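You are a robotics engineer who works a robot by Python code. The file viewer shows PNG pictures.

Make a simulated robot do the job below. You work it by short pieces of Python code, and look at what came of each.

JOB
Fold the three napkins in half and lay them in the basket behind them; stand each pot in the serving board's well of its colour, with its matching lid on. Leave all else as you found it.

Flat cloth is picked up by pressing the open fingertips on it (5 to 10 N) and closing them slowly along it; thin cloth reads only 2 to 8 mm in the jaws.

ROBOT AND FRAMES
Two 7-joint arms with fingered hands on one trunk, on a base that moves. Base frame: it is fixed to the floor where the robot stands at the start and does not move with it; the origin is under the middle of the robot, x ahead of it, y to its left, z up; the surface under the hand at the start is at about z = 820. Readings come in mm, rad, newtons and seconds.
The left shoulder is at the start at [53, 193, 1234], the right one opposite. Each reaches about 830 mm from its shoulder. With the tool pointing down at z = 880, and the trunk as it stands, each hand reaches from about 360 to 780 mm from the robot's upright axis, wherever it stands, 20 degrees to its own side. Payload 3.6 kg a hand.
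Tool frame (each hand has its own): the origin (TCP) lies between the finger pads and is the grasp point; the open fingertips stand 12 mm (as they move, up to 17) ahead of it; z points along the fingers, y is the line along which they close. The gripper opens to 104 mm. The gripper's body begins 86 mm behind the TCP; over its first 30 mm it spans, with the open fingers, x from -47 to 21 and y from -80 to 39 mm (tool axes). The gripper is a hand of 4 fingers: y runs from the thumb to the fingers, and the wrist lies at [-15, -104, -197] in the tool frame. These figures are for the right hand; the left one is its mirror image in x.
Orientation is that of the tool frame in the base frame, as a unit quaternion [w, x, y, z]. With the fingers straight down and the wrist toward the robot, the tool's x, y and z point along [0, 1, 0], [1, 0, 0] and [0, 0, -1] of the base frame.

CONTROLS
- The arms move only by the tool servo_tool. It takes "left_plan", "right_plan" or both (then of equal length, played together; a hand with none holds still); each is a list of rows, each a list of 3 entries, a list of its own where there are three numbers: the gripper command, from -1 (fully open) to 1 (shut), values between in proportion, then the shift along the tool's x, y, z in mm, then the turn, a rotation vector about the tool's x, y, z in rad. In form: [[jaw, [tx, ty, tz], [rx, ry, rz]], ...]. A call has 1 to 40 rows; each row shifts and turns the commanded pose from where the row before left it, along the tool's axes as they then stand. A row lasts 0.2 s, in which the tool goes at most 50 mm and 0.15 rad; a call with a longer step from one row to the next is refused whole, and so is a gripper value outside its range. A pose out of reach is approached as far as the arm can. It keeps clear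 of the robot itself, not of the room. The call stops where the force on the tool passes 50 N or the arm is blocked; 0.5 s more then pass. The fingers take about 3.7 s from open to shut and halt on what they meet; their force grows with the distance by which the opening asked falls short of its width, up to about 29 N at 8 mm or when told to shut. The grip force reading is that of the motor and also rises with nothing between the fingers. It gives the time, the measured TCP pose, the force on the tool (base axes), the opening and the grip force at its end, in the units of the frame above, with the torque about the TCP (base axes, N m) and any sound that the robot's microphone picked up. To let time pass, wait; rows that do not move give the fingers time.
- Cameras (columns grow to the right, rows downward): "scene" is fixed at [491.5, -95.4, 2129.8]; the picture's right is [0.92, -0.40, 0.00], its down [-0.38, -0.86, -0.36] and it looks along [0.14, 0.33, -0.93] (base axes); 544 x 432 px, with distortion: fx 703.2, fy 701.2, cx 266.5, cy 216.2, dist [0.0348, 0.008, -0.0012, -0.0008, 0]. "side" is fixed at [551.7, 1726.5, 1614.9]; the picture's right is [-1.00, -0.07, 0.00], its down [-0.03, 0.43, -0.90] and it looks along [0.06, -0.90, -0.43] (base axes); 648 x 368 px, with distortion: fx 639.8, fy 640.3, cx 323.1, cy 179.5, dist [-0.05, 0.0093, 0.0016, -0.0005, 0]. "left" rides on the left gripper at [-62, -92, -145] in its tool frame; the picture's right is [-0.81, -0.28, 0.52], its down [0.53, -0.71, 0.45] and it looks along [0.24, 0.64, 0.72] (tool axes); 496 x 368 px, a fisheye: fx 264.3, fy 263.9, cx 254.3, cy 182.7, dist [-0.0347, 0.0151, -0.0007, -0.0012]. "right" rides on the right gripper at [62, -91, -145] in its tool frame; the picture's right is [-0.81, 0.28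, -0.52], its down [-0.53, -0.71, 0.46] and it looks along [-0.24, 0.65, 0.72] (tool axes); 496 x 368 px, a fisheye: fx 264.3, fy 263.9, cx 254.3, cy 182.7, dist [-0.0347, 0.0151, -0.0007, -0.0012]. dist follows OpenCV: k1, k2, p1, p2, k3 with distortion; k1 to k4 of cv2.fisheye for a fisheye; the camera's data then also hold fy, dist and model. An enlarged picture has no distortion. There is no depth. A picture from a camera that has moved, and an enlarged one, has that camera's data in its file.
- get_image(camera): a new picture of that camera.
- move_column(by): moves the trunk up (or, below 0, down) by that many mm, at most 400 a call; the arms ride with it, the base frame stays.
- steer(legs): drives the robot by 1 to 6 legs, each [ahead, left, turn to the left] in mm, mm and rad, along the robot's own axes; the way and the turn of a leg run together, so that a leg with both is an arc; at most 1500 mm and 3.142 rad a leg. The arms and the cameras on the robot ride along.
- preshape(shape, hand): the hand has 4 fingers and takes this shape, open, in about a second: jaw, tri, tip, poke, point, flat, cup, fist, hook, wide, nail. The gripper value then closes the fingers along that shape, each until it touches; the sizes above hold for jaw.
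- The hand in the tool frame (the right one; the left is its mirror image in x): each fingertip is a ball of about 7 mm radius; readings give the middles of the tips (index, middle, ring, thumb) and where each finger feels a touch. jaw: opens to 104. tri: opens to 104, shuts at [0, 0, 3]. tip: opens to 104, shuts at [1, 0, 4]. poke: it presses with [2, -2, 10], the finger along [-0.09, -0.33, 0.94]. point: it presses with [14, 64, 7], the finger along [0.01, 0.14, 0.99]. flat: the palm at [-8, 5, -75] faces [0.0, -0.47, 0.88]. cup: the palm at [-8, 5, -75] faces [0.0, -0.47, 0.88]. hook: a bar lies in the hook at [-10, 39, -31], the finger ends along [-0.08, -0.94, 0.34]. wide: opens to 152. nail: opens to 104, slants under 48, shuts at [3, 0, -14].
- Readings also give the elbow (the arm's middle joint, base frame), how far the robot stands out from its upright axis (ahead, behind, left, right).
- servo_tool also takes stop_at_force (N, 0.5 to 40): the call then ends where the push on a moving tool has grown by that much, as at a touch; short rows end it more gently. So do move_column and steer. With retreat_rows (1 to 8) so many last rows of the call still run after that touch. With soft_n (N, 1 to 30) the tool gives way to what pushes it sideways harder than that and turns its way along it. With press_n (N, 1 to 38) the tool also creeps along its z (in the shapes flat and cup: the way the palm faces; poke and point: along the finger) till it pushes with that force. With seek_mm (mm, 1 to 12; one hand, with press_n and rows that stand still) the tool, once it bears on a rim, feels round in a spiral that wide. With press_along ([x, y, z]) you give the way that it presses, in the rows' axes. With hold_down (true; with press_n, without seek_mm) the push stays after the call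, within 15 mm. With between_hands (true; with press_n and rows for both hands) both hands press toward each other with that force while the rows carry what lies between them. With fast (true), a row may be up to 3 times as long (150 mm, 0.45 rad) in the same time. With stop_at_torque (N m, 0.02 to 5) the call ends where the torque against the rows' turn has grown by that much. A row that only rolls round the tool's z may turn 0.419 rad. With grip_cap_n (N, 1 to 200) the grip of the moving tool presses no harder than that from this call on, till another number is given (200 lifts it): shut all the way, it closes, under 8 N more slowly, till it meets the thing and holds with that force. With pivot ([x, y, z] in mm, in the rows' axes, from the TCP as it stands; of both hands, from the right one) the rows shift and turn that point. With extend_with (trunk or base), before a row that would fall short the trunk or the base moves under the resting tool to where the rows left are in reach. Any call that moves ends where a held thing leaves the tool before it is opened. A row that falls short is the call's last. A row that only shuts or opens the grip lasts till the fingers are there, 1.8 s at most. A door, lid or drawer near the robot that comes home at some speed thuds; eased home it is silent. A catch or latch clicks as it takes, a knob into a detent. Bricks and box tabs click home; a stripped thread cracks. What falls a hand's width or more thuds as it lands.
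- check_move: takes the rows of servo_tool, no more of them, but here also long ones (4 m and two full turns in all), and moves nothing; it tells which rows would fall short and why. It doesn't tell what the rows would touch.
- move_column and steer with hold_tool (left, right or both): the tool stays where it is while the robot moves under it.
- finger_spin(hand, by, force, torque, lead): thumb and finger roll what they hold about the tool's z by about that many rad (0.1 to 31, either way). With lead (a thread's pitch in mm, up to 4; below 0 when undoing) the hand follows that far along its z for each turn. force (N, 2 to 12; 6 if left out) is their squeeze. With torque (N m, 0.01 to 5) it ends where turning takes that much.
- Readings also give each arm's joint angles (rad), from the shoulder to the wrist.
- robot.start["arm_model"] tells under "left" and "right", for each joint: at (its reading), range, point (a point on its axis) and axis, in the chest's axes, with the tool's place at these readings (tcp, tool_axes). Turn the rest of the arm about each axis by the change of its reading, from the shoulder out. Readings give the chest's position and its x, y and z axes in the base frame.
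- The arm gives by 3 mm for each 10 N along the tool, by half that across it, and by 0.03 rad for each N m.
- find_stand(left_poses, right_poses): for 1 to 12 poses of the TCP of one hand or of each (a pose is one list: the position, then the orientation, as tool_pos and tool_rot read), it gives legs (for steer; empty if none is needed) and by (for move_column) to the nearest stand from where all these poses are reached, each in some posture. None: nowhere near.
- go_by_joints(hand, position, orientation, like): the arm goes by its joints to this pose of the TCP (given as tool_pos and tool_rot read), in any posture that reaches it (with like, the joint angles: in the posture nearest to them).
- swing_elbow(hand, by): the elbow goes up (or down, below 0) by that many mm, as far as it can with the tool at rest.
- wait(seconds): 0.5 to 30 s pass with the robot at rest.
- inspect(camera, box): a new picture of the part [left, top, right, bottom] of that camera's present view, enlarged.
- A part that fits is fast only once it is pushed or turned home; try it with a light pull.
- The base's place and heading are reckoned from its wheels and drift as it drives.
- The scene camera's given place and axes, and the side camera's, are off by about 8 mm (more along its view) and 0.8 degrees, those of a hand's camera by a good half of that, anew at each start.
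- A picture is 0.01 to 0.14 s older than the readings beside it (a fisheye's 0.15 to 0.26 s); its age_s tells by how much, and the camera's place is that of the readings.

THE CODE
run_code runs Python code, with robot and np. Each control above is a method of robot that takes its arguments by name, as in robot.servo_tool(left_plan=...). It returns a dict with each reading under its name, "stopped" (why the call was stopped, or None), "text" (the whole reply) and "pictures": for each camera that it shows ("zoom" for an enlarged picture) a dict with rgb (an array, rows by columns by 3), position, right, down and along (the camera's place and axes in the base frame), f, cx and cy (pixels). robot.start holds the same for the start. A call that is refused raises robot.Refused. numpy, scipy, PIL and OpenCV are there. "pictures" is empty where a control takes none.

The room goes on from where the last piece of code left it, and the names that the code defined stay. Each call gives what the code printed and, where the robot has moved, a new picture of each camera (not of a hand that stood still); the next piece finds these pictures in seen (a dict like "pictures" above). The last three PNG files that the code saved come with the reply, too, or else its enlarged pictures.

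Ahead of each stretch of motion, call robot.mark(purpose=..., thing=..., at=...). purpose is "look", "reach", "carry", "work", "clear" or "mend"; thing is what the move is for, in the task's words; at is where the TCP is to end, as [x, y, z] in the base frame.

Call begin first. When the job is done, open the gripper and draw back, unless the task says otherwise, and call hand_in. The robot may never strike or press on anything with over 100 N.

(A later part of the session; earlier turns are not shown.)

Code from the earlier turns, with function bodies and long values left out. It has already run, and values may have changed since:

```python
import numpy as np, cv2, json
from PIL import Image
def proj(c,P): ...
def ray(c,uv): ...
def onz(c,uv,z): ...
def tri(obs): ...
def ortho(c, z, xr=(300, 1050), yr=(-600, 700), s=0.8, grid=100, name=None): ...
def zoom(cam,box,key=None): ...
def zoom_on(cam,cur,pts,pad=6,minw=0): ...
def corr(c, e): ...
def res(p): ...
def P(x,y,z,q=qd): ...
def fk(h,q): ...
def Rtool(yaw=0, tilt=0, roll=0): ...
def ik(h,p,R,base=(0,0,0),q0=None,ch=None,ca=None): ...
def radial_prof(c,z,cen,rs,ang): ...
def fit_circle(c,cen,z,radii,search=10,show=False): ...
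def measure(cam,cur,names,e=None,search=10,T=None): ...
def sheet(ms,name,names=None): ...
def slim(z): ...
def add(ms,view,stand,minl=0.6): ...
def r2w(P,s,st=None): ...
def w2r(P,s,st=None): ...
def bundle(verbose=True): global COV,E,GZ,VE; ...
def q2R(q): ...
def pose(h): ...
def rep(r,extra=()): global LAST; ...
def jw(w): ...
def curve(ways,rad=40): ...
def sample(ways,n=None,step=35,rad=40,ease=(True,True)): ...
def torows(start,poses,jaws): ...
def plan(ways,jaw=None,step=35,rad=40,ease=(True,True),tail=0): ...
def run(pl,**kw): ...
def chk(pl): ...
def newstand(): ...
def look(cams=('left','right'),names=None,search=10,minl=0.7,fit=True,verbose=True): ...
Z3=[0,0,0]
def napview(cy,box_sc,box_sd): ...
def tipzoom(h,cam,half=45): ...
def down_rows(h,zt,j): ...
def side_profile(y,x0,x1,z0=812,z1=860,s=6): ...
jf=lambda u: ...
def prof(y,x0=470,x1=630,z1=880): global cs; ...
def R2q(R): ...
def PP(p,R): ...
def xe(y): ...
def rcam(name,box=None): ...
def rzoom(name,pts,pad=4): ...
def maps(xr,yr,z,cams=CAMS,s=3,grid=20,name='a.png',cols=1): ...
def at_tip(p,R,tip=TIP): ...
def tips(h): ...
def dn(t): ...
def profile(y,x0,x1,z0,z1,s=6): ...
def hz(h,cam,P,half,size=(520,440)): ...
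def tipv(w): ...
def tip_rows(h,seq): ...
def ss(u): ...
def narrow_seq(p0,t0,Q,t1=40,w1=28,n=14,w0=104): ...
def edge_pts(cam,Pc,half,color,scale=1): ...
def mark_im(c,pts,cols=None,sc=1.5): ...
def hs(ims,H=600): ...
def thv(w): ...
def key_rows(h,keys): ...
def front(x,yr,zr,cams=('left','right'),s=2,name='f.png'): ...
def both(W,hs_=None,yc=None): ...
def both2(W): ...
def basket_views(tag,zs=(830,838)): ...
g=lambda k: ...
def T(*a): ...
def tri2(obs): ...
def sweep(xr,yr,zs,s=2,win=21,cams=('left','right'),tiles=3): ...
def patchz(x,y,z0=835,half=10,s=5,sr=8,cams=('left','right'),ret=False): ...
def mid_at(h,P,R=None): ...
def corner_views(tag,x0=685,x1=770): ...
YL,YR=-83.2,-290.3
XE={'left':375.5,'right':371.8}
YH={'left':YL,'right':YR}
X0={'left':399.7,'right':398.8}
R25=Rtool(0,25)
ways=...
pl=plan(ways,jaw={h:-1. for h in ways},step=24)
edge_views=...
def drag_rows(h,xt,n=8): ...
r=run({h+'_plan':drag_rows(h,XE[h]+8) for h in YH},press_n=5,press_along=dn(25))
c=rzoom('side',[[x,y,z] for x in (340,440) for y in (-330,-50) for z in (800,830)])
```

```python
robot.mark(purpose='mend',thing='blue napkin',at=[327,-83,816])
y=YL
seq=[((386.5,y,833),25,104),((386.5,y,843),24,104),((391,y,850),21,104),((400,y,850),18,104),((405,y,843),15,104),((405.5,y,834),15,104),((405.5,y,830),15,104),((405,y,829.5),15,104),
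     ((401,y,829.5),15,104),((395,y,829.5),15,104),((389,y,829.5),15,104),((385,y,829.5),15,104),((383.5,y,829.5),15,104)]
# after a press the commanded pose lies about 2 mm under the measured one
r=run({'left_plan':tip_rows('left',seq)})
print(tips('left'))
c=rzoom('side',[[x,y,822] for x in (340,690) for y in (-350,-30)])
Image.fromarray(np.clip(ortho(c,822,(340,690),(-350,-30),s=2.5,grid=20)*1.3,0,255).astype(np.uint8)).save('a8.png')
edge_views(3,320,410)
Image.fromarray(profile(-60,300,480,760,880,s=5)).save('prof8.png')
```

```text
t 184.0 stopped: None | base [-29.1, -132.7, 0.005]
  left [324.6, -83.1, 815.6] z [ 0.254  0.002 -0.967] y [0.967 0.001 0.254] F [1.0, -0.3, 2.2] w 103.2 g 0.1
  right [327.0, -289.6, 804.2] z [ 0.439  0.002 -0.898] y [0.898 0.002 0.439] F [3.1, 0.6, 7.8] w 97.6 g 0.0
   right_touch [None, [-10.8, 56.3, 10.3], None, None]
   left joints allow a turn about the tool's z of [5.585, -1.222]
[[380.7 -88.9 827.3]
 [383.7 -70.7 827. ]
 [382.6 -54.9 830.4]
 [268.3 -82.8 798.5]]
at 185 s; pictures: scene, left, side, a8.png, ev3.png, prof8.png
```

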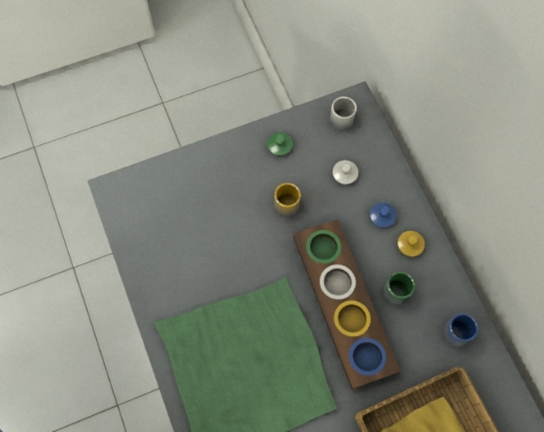

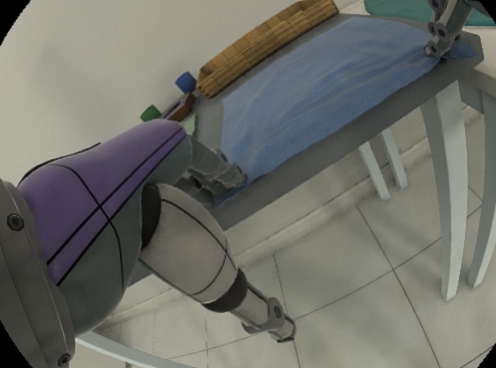

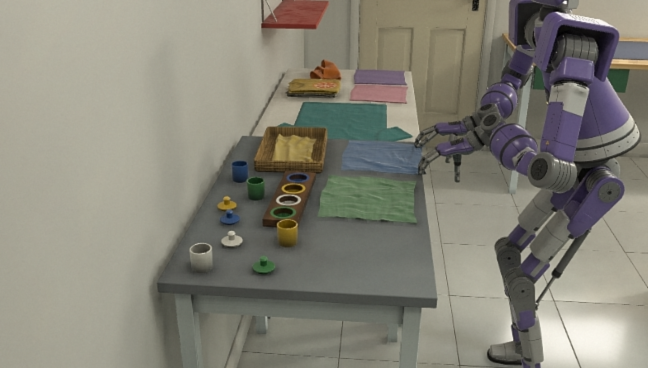

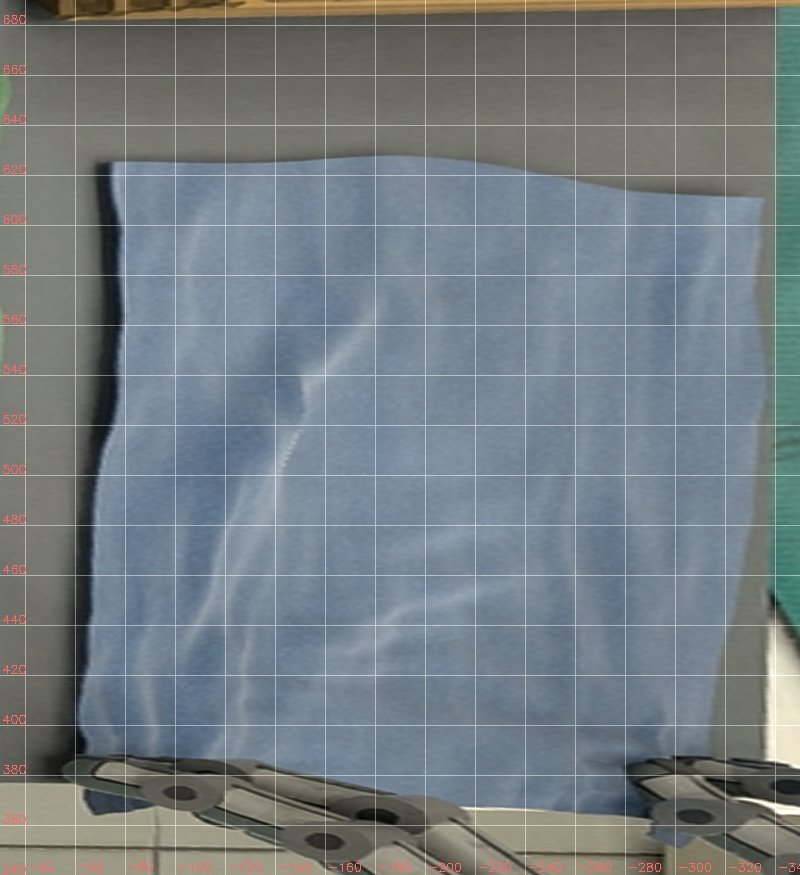

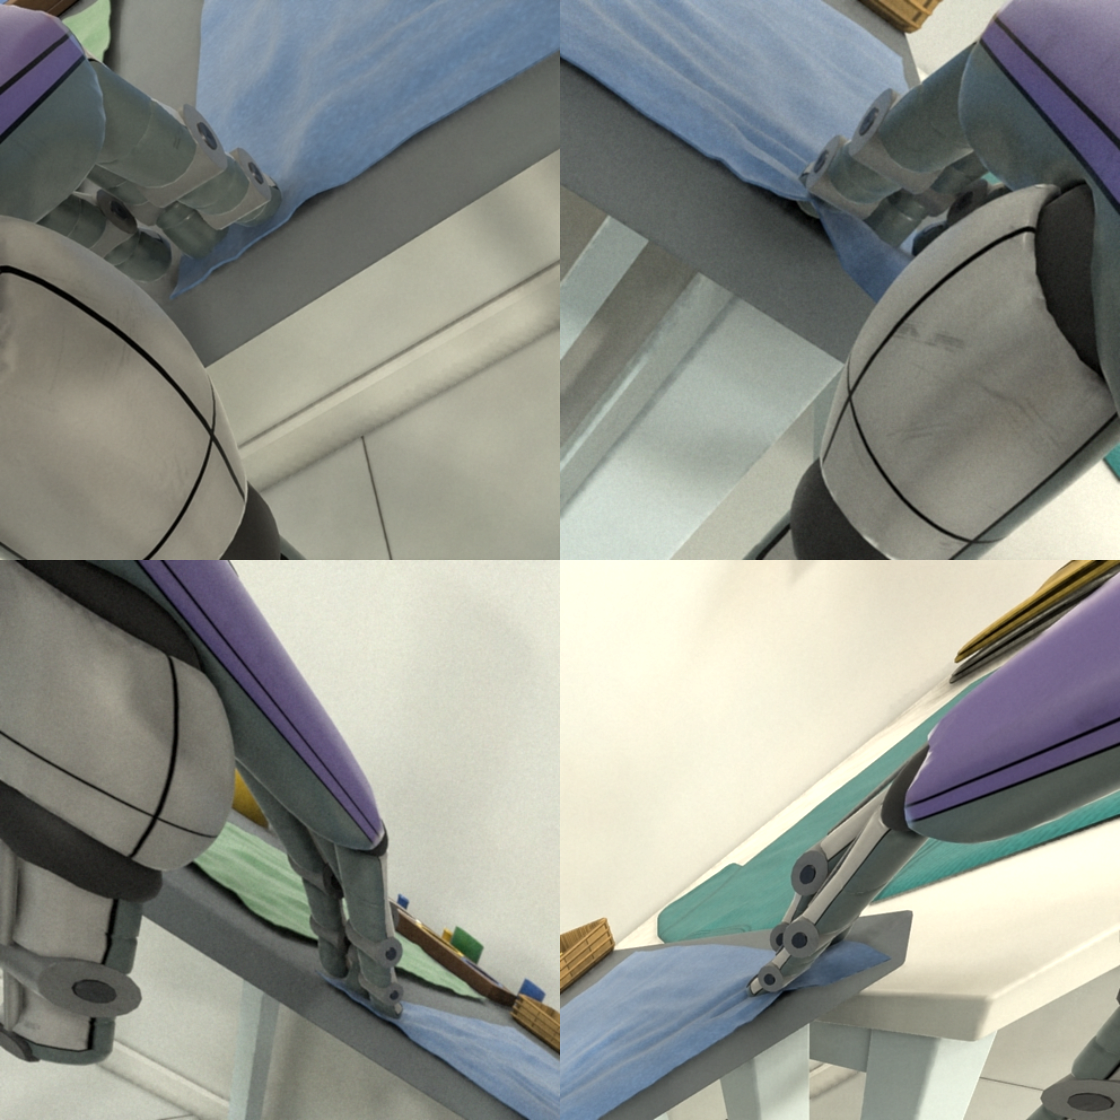

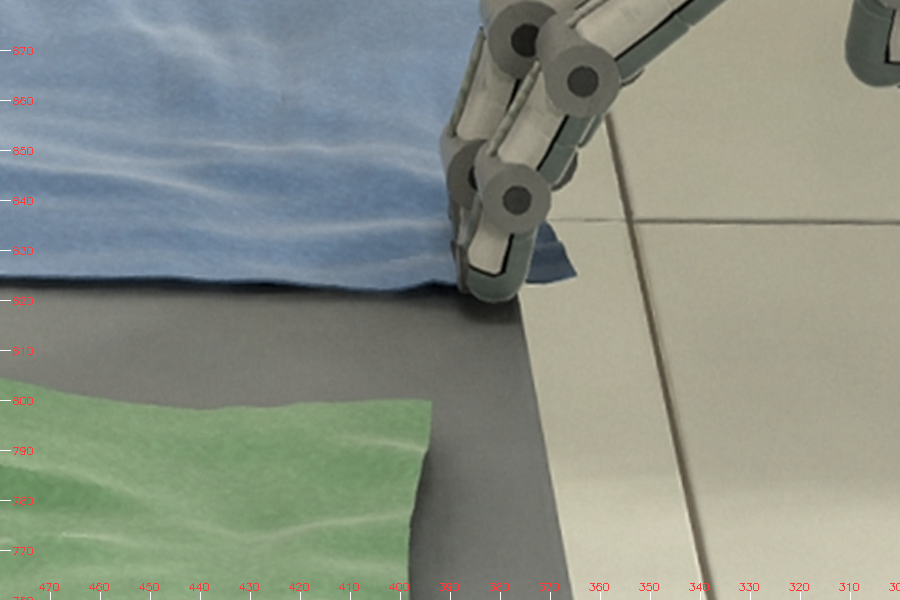

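```python
y=-95.
seq=[((382.5,-83.2,834),15,104),((382.5,-83.5,843),15,104),((387,-87,848),16,104),((396,-92,848),17,104),((402,y,841),18,104),((403,y,833),18,104),((403,y,829),18,104)]
r=run({'left_plan':tip_rows('left',seq)})
r=run({'left_plan':drag_rows('left',XE['left']+8.5,n=4)},press_n=5,press_along=dn(18))
print(tips('left'))
c=rzoom('side',[[x,y,822] for x in (340,690) for y in (-350,-30)])
Image.fromarray(np.clip(ortho(c,822,(340,690),(-350,-30),s=2.5,grid=20)*1.3,0,255).astype(np.uint8)).save('a9.png')
edge_views(4,320,410)
Image.fromarray(profile(-60,300,480,760,880,s=5)).save('prof9.png')
```

```text
t 186.4 stopped: None | base [-29.1, -132.7, 0.005]
  left [345.6, -94.8, 814.2] z [ 0.303 -0.002 -0.953] y [ 0.953 -0.007  0.303] F [-0.2, -0.3, 0.6] w 100.8 g 0.0
  right [326.8, -290.1, 803.9] z [ 0.441  0.    -0.898] y [0.898 0.001 0.441] F [2.5, -0.1, 6.8] w 98.4 g 0.1
   right_touch [None, [-10.6, 56.0, 8.9], None, None]
   left joints allow a turn about the tool's z of [5.585, -1.571]
t 188.3 stopped: None | base [-29.1, -132.7, 0.005]
  left [328.1, -95.1, 810.4] z [ 0.313 -0.001 -0.95 ] y [ 0.95  -0.006  0.313] F [3.0, -0.3, 4.8] w 101.8 g 0.1
  right [326.6, -290.0, 804.0] z [ 0.441  0.    -0.898] y [0.898 0.001 0.441] F [1.8, 0.0, 7.9] w 98.4 g 0.1
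   right_touch [None, [-10.9, 56.2, 9.6], None, None]
   left joints allow a turn about the tool's z of [5.585, -1.222]
[[ 385.4 -102.9  826.8]
 [ 388.2  -84.6  826.9]
 [ 385.3  -67.3  828.7]
 [ 272.9  -94.4  789.9]]
at 188 s; pictures: scene, left, side, a9.png, ev4.png, prof9.png
```

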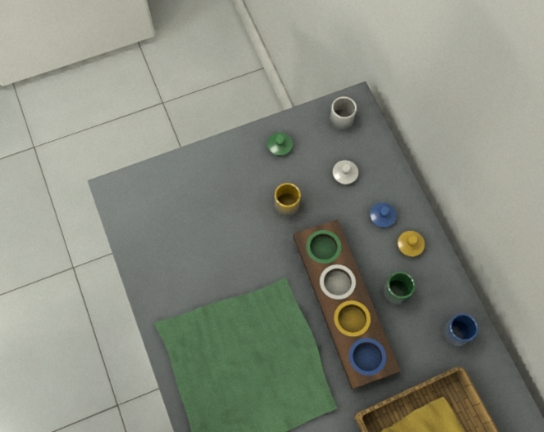

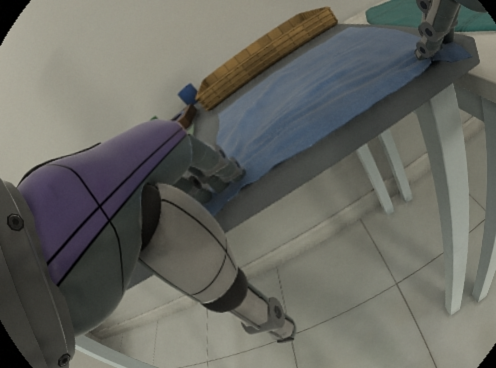

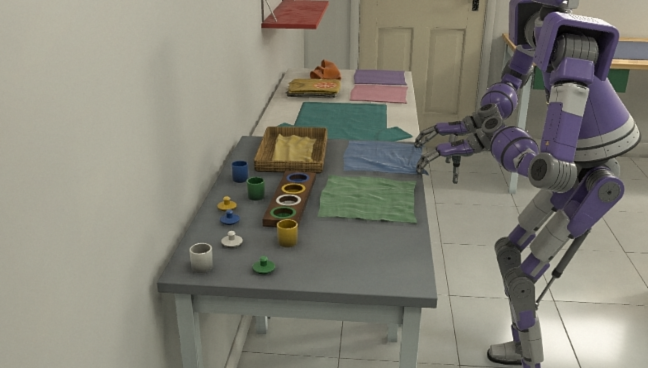

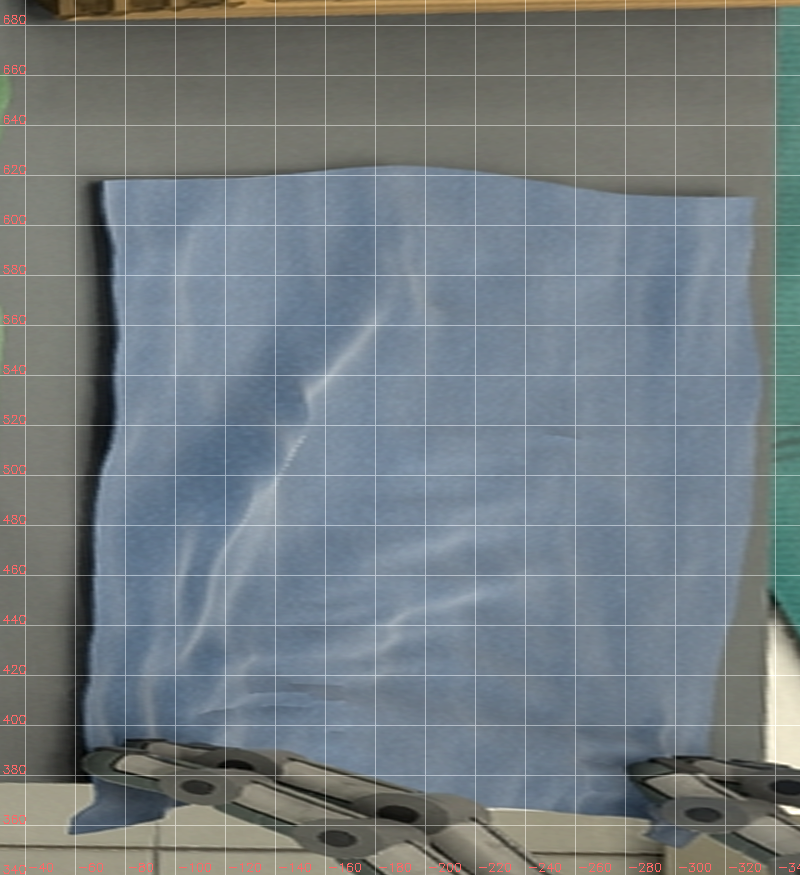

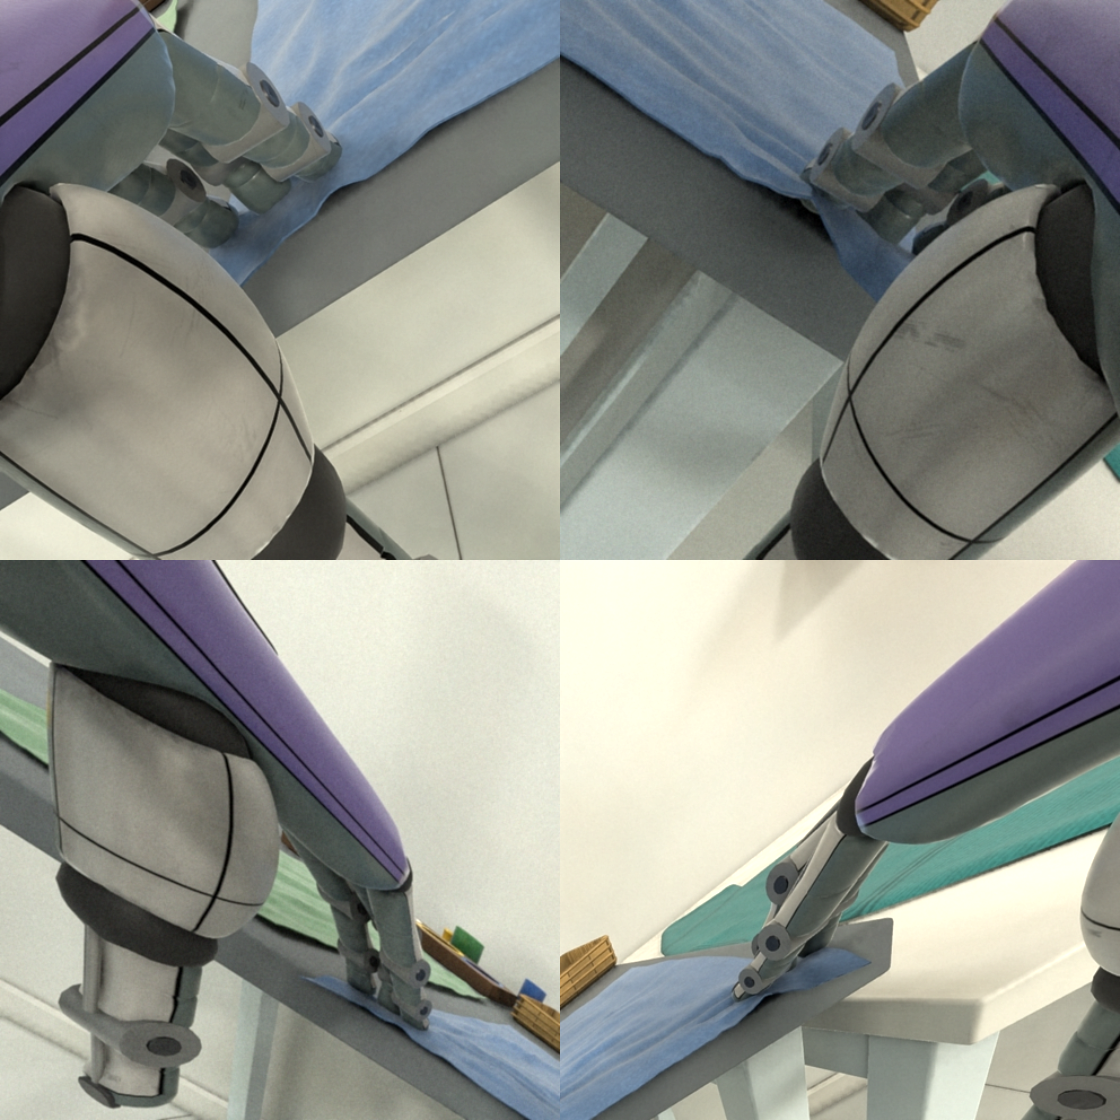

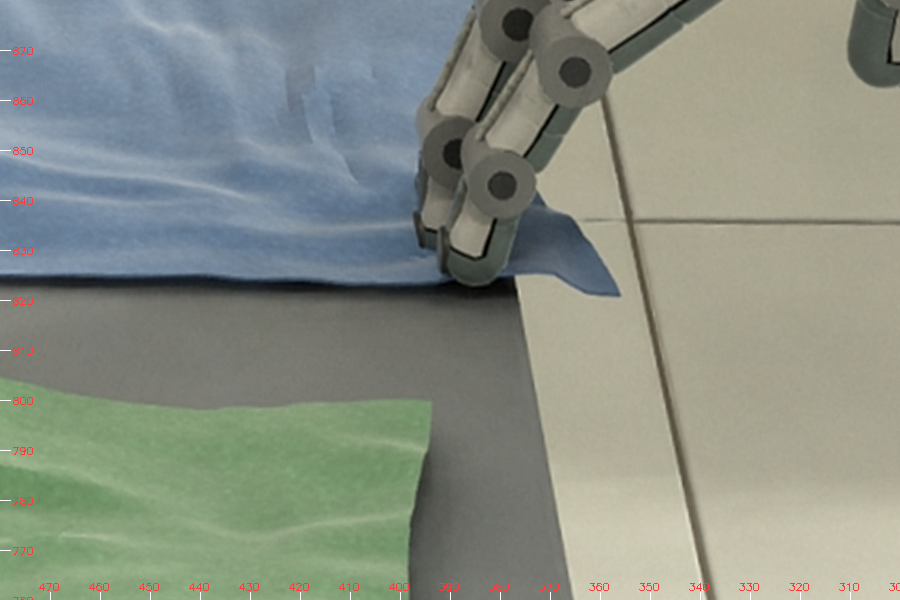

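```python
robot.mark(purpose='reach',thing='blue napkin',at=[360,-187,815])
YG={'left':-85.,'right':-287.}
pl={}
for h in YG:
    t=tips(h)[:2].mean(0); y0=pose(h)[0][1]; tl=np.degrees(np.arcsin(pose(h)[1][0,2]))
    pl[h+'_plan']=key_rows(h,[(1,'f',(t[0],y0,836),tl,104),(2,'f',(t[0]-2,y0,849),tl+9,96),(9,'t',(XE[h]-24,YG[h],786),65,48)])
r=robot.check_move(**pl); print(r['text'])
```

```text
every row is in reach
left fingertips at the last pose, as now bent (base frame): [[389.0, -92.0, 867.0], [391.0, -74.0, 868.0], [387.0, -57.0, 868.0], [338.0, -85.0, 759.0]]
right fingertips at the last pose, as now bent (base frame): [[385.0, -282.0, 862.0], [387.0, -299.0, 862.0], [383.0, -315.0, 864.0], [333.0, -287.0, 757.0]]
at 188 s; pictures: scene, side
```

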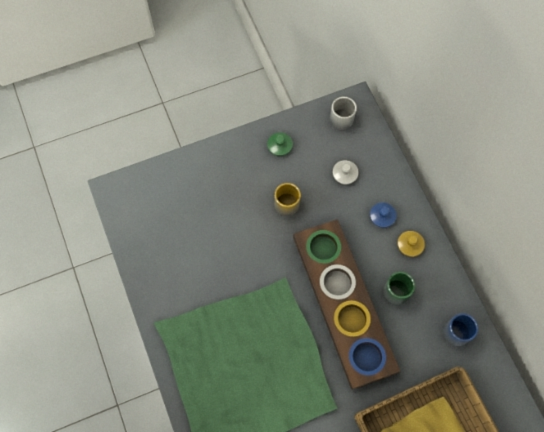

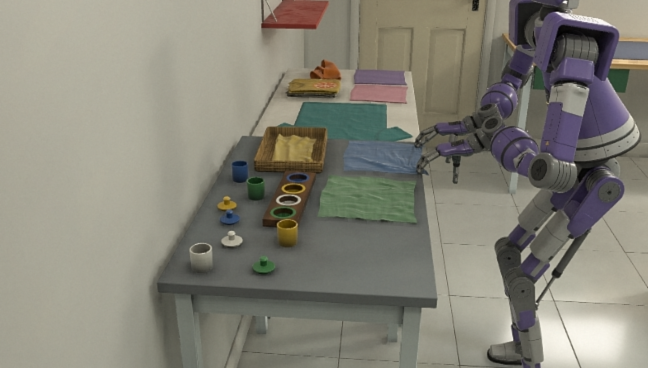

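```python
r=run(pl); print(tips('left'),tips('right'))
edge_views(5,330,400,780,845)
Image.fromarray(np.hstack([profile(-70,310,420,760,870,s=6),profile(-300,310,420,760,870,s=6)])).save('prof10.png')
front(355,(-340,-40),(770,850),s=2.4,name='f10.png')
```

```text
t 191.2 stopped: None | base [-29.1, -132.7, 0.005]
  left [361.3, -85.3, 813.8] z [ 0.904  0.003 -0.427] y [0.427 0.008 0.904] F [0.0, -0.2, 0.5] w 51.3 g 0.9
  right [357.1, -287.6, 810.7] z [ 0.899 -0.002 -0.439] y [ 0.439 -0.     0.899] F [-0.6, 0.1, 0.0] w 49.8 g 3.7
   left joints allow a turn about the tool's z of [4.712, -1.745]
   right joints allow a turn about the tool's z of [2.269, -1.571]
[[378.8 -91.2 841.2]
 [378.1 -73.8 839.9]
 [374.  -58.6 843. ]
 [349.5 -85.  780.9]] [[ 374.4 -281.7  837.7]
 [ 374.3 -298.1  837.3]
 [ 371.4 -314.3  839.7]
 [ 345.3 -288.2  779.2]]
at 191 s; pictures: scene, right, left, side, ev5.png, prof10.png, f10.png
```

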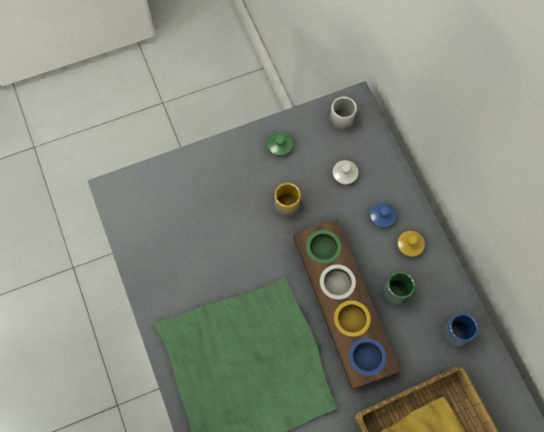

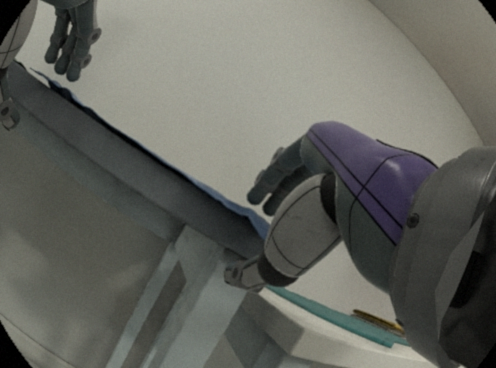

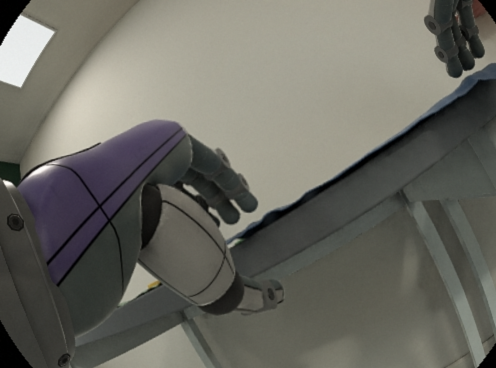

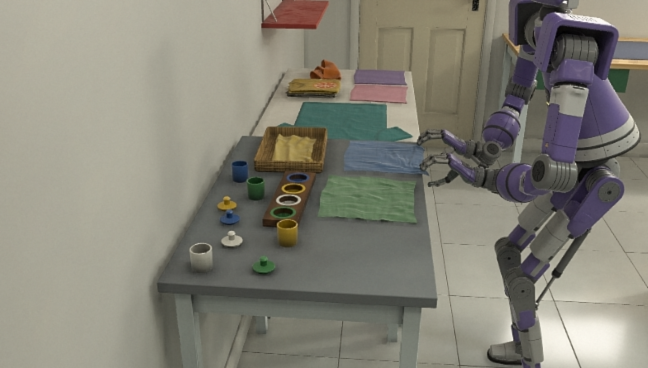

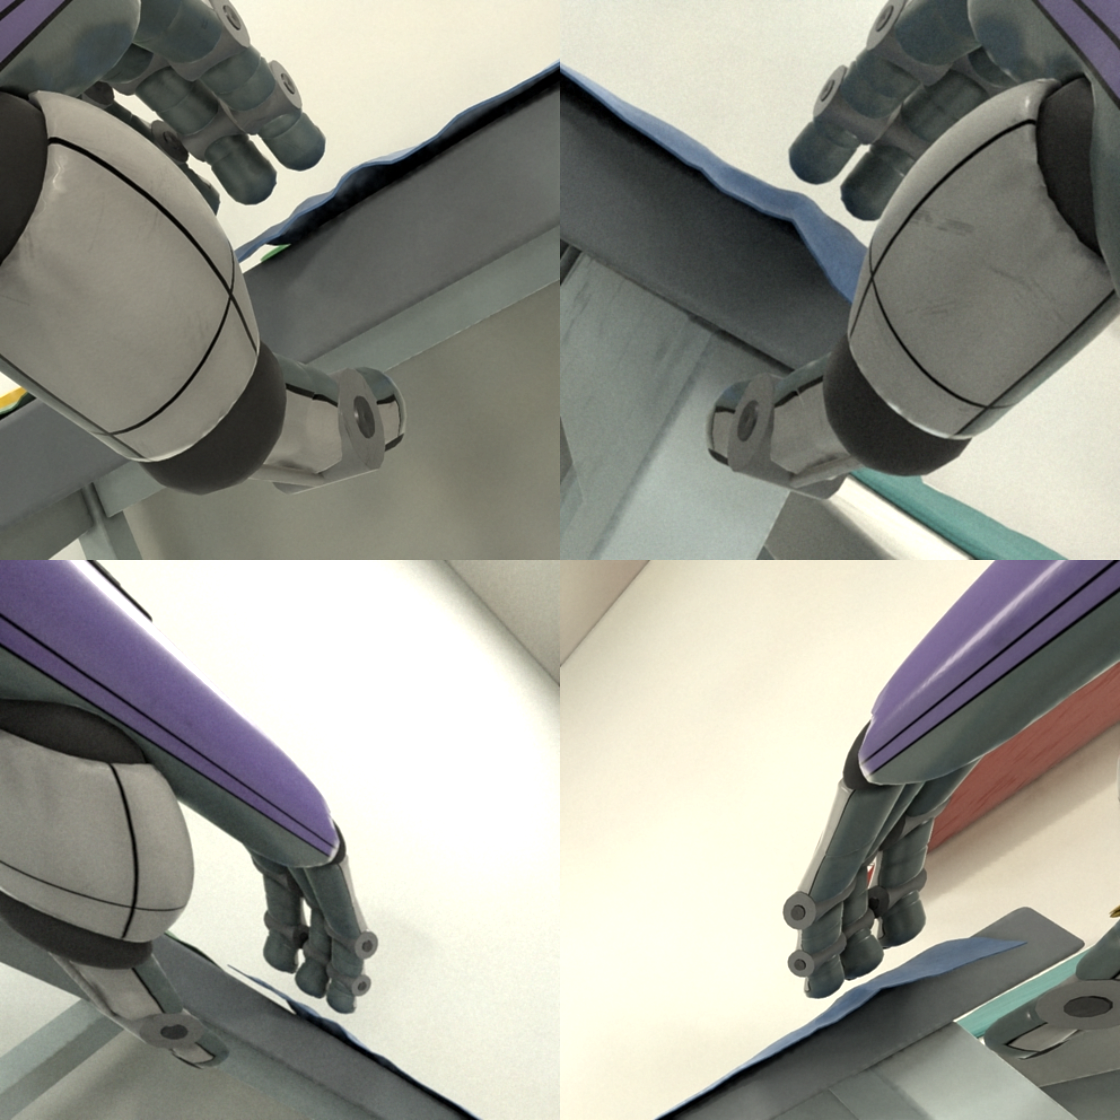

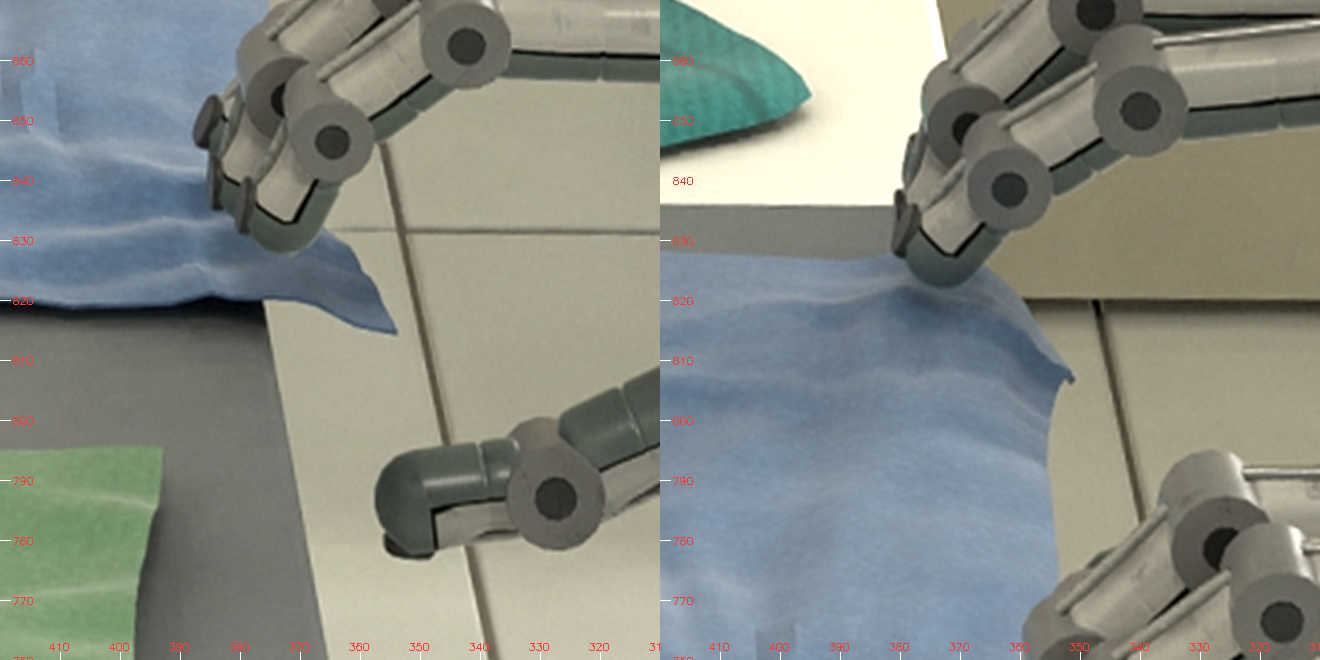

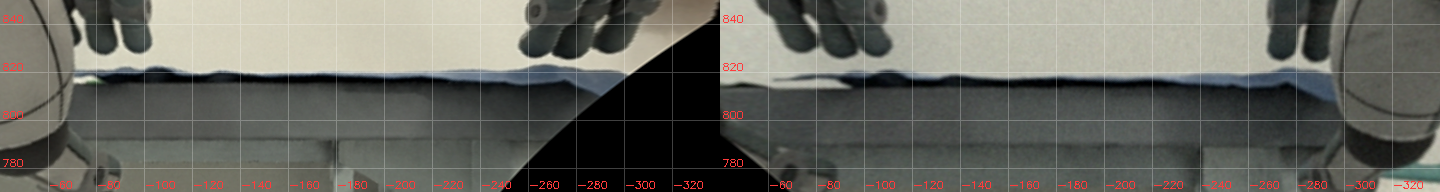

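```python
Z={}
Z['sL']=rzoom('side',[[x,y,z] for x in (335,385) for y in (-80,-45) for z in (805,830)])
Z['rL']=rzoom('right',[[x,y,z] for x in (345,375) for y in (-110,-45) for z in (805,830)])
Z['sR']=rzoom('side',[[x,y,z] for x in (335,385) for y in (-320,-280) for z in (795,830)])
Z['lR']=rzoom('left',[[x,y,z] for x in (340,375) for y in (-325,-260) for z in (795,830)])
def grid_im(k,gain=1.5):
    im=np.ascontiguousarray(np.clip(Z[k]['rgb']*gain,0,255).astype(np.uint8))
    for u in range(0,im.shape[1],50): cv2.line(im,(u,0),(u,6),(255,0,0),1); cv2.putText(im,str(u),(u+1,16),0,0.35,(255,0,0),1)
    for v in range(0,im.shape[0],50): cv2.line(im,(0,v),(6,v),(255,0,0),1); cv2.putText(im,str(v),(8,v+4),0,0.35,(255,0,0),1)
    return np.pad(im,((0,500-im.shape[0]),(0,650-im.shape[1]),(0,0)))
Image.fromarray(np.vstack([np.hstack([grid_im('sL'),grid_im('rL')]),np.hstack([grid_im('sR'),grid_im('lR')])])).save('g1.png')
```

```text
at 191 s; pictures: g1.png
```

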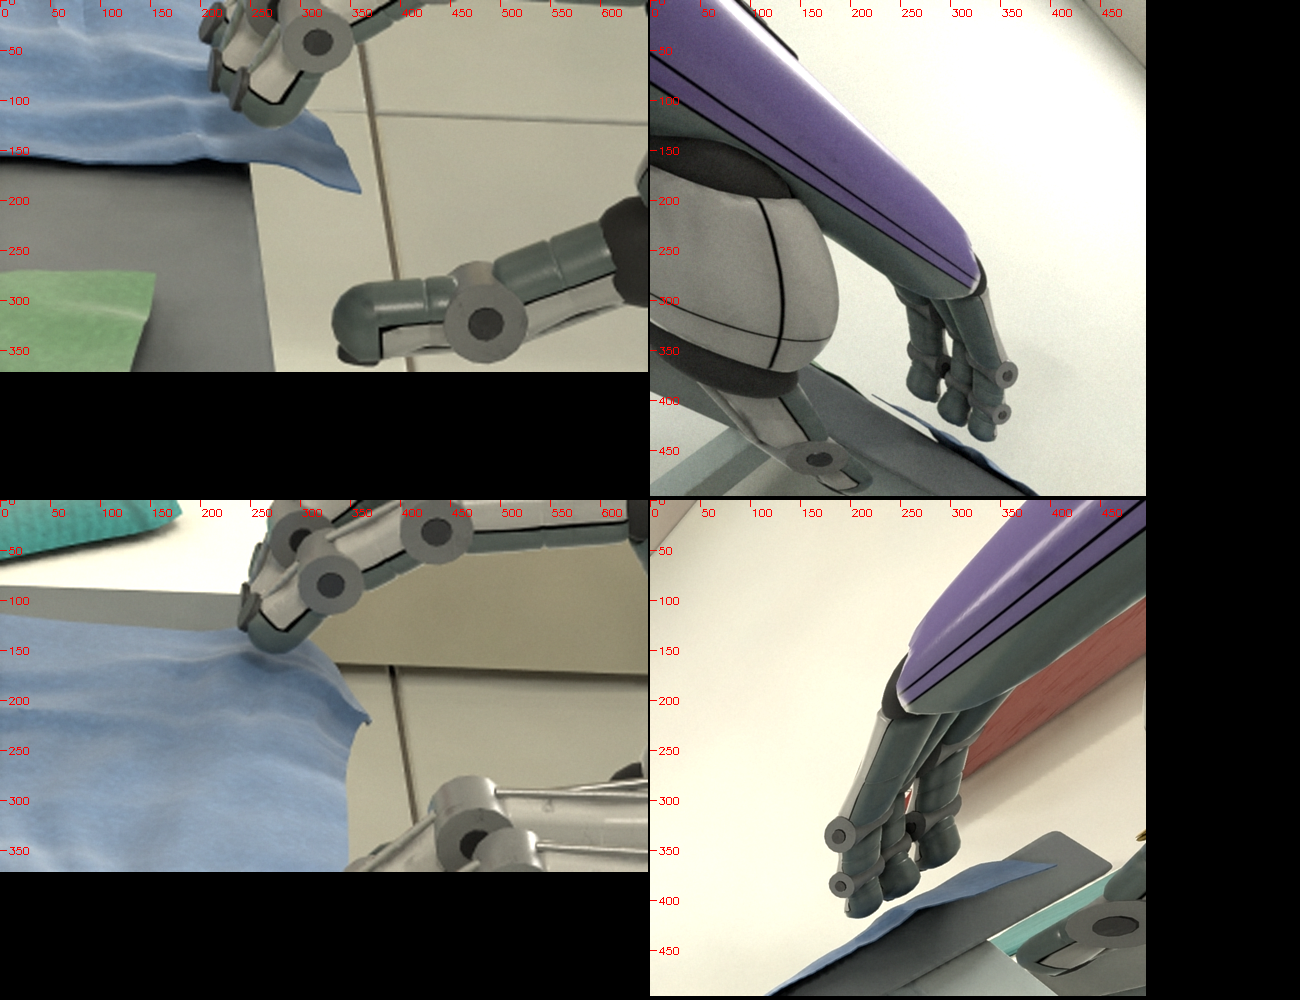

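```python
print('L corner',tri2([('sL',(361,192)),('rL',(221,394))]))
print('L ring tip',tri2([('sL',(277,100)),('rL',(273,386))]),tips('left')[2])
print('R corner',tri2([('sR',(370,222)),('lR',(407,365))]))
print('R index tip',tri2([('sR',(280,126)),('lR',(214,400))]),tips('right')[0])
```

```text
L corner (array([354.4, -62.6, 817. ]), [0.5, 0.5])
L ring tip (array([372.7, -57.9, 839.1]), [0.4, 0.4]) [374.  -58.6 843. ]
R corner (array([ 350.3, -308.5,  803. ]), [0.1, 0.1])
R index tip (array([ 373.7, -278.7,  837. ]), [0.5, 0.5]) [ 374.4 -281.7  837.7]
at 191 s; pictures: none, as the robot has not moved
```

```python
YG={'left':-87.8,'right':-286.5}
pl={h+'_plan':key_rows(h,[(3,'t',(XE[h]-11,YG[h],792),65,45),(5,'t',(XE[h]-11,YG[h],820),65,30)]) for h in YG}
r=run(pl); print(tips('left'),tips('right'))
edge_views(6,340,390,805,850)
Image.fromarray(np.hstack([profile(-88,320,410,790,880,s=7),profile(-287,320,410,790,880,s=7)])).save('prof11.png')
```

```text
t 193.3 stopped: None | base [-29.1, -132.7, 0.005]
  left [371.6, -87.7, 841.4] z [ 0.905 -0.003 -0.425] y [ 0.425 -0.005  0.905] F [0.1, -0.2, 0.4] w 30.1 g 0.0
  right [367.8, -286.4, 841.8] z [ 0.906 -0.003 -0.424] y [ 0.424 -0.003  0.906] F [-0.7, 0.1, 0.0] w 30.4 g 0.1
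   left joints allow a turn about the tool's z of [4.712, -1.745]
   right joints allow a turn about the tool's z of [2.443, -1.571]
[[383.5 -93.8 859.1]
 [384.9 -76.1 861.5]
 [380.9 -61.6 860. ]
 [365.7 -87.4 821.2]] [[ 381.  -281.   860.8]
 [ 380.8 -297.7  860.4]
 [ 376.9 -313.6  860.6]
 [ 361.2 -286.2  820.5]]
at 193 s; pictures: scene, right, left, side, ev6.png, prof11.png
```

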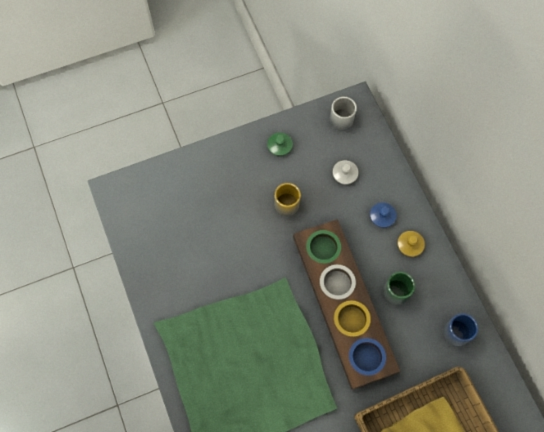

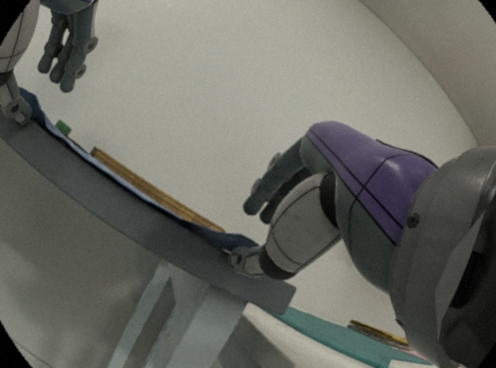

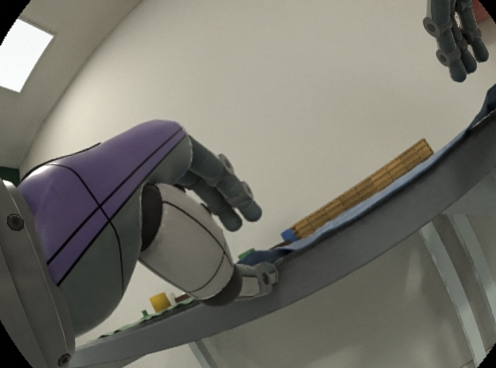

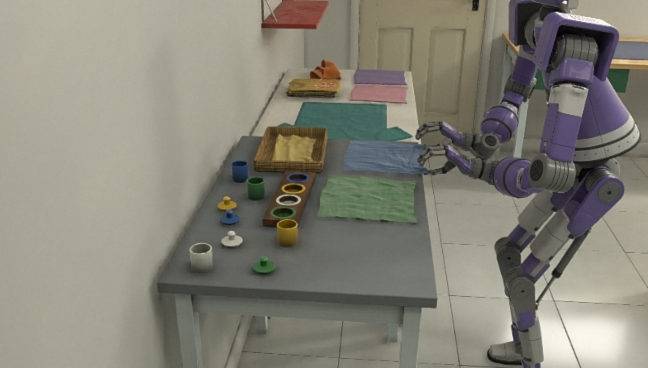

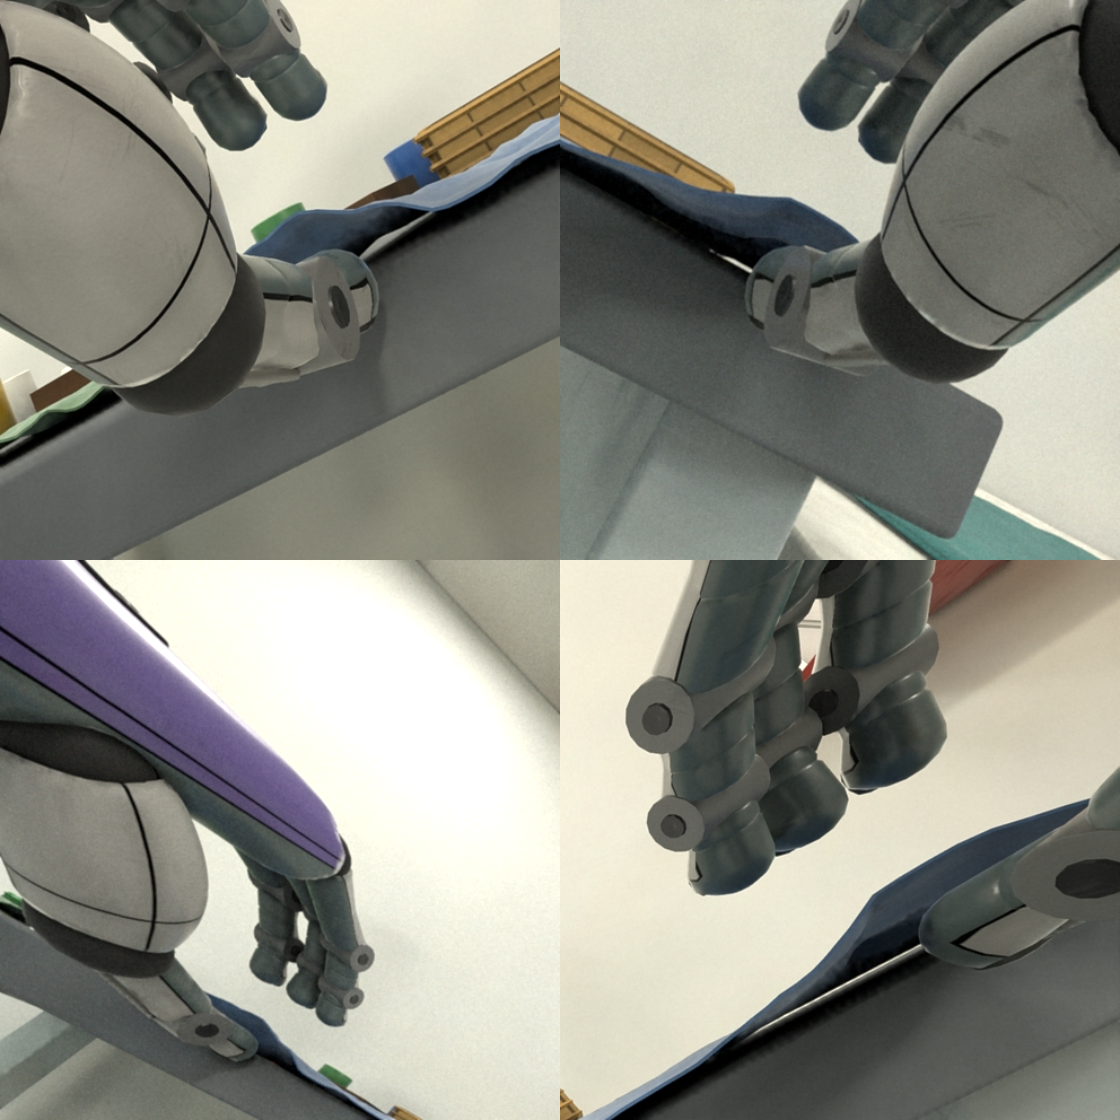

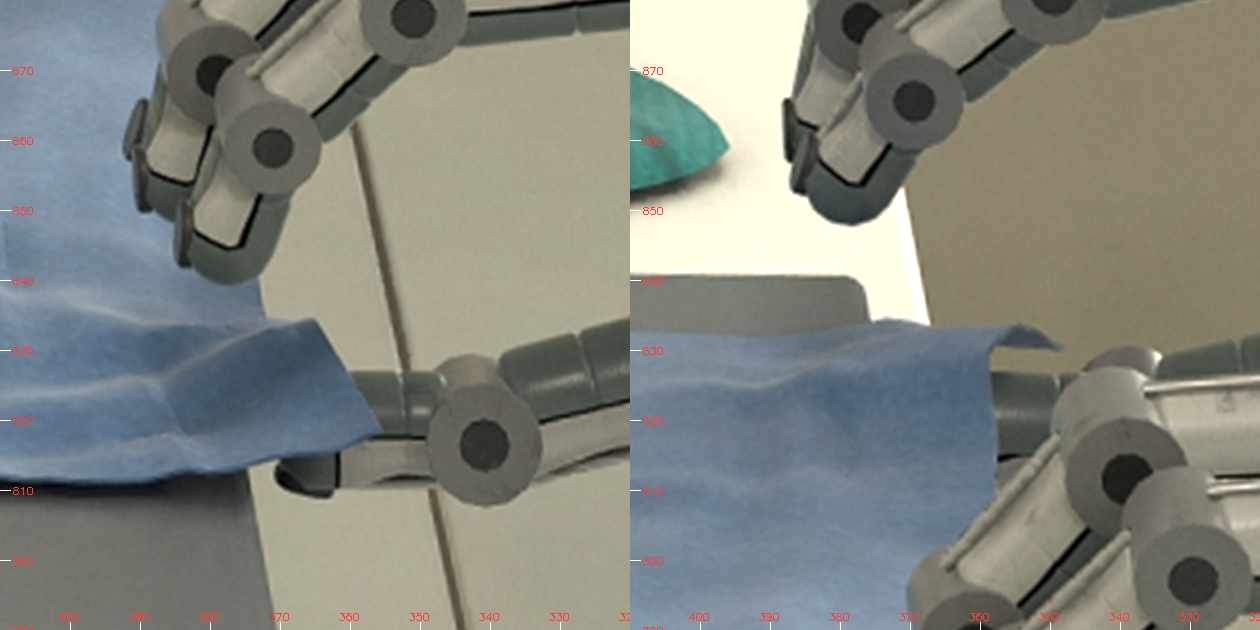

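```python
pl={h+'_plan':key_rows(h,[(7,'t',(XE[h]-8.7,YG[h],819),65,0)])+[[1.,Z3,Z3]]*3 for h in YG}
r=run(pl,grip_cap_n=8); print(tips('left'),tips('right'))
edge_views(7,340,390,805,850)
Image.fromarray(np.hstack([profile(-88,320,410,790,880,s=7),profile(-287,320,410,790,880,s=7)])).save('prof12.png')
```

```text
t 195.8 stopped: None | base [-29.1, -132.7, 0.005]
  left [366.8, -87.5, 827.9] z [ 0.905  0.004 -0.425] y [0.425 0.001 0.905] F [0.5, -1.0, 1.1] w 0.0 g 7.8
  right [363.8, -286.2, 827.3] z [ 0.907  0.007 -0.421] y [0.421 0.002 0.907] F [-0.5, 0.2, 1.8] w 0.0 g 8.4
   left_mean force [0.09, -0.49, 1.5]
   right_mean force [-0.41, 0.13, 0.75]
   left joints allow a turn about the tool's z of [4.712, -1.745]
   right joints allow a turn about the tool's z of [2.269, -1.571]
[[373.3 -93.9 830.1]
 [370.7 -76.9 826.8]
 [367.2 -60.3 827.6]
 [367.9 -86.8 820.9]] [[ 369.2 -280.2  828.8]
 [ 370.4 -297.8  828.2]
 [ 364.4 -314.7  827.6]
 [ 365.4 -286.8  818.4]]
at 196 s; pictures: scene, right, left, side, ev7.png, prof12.png
```

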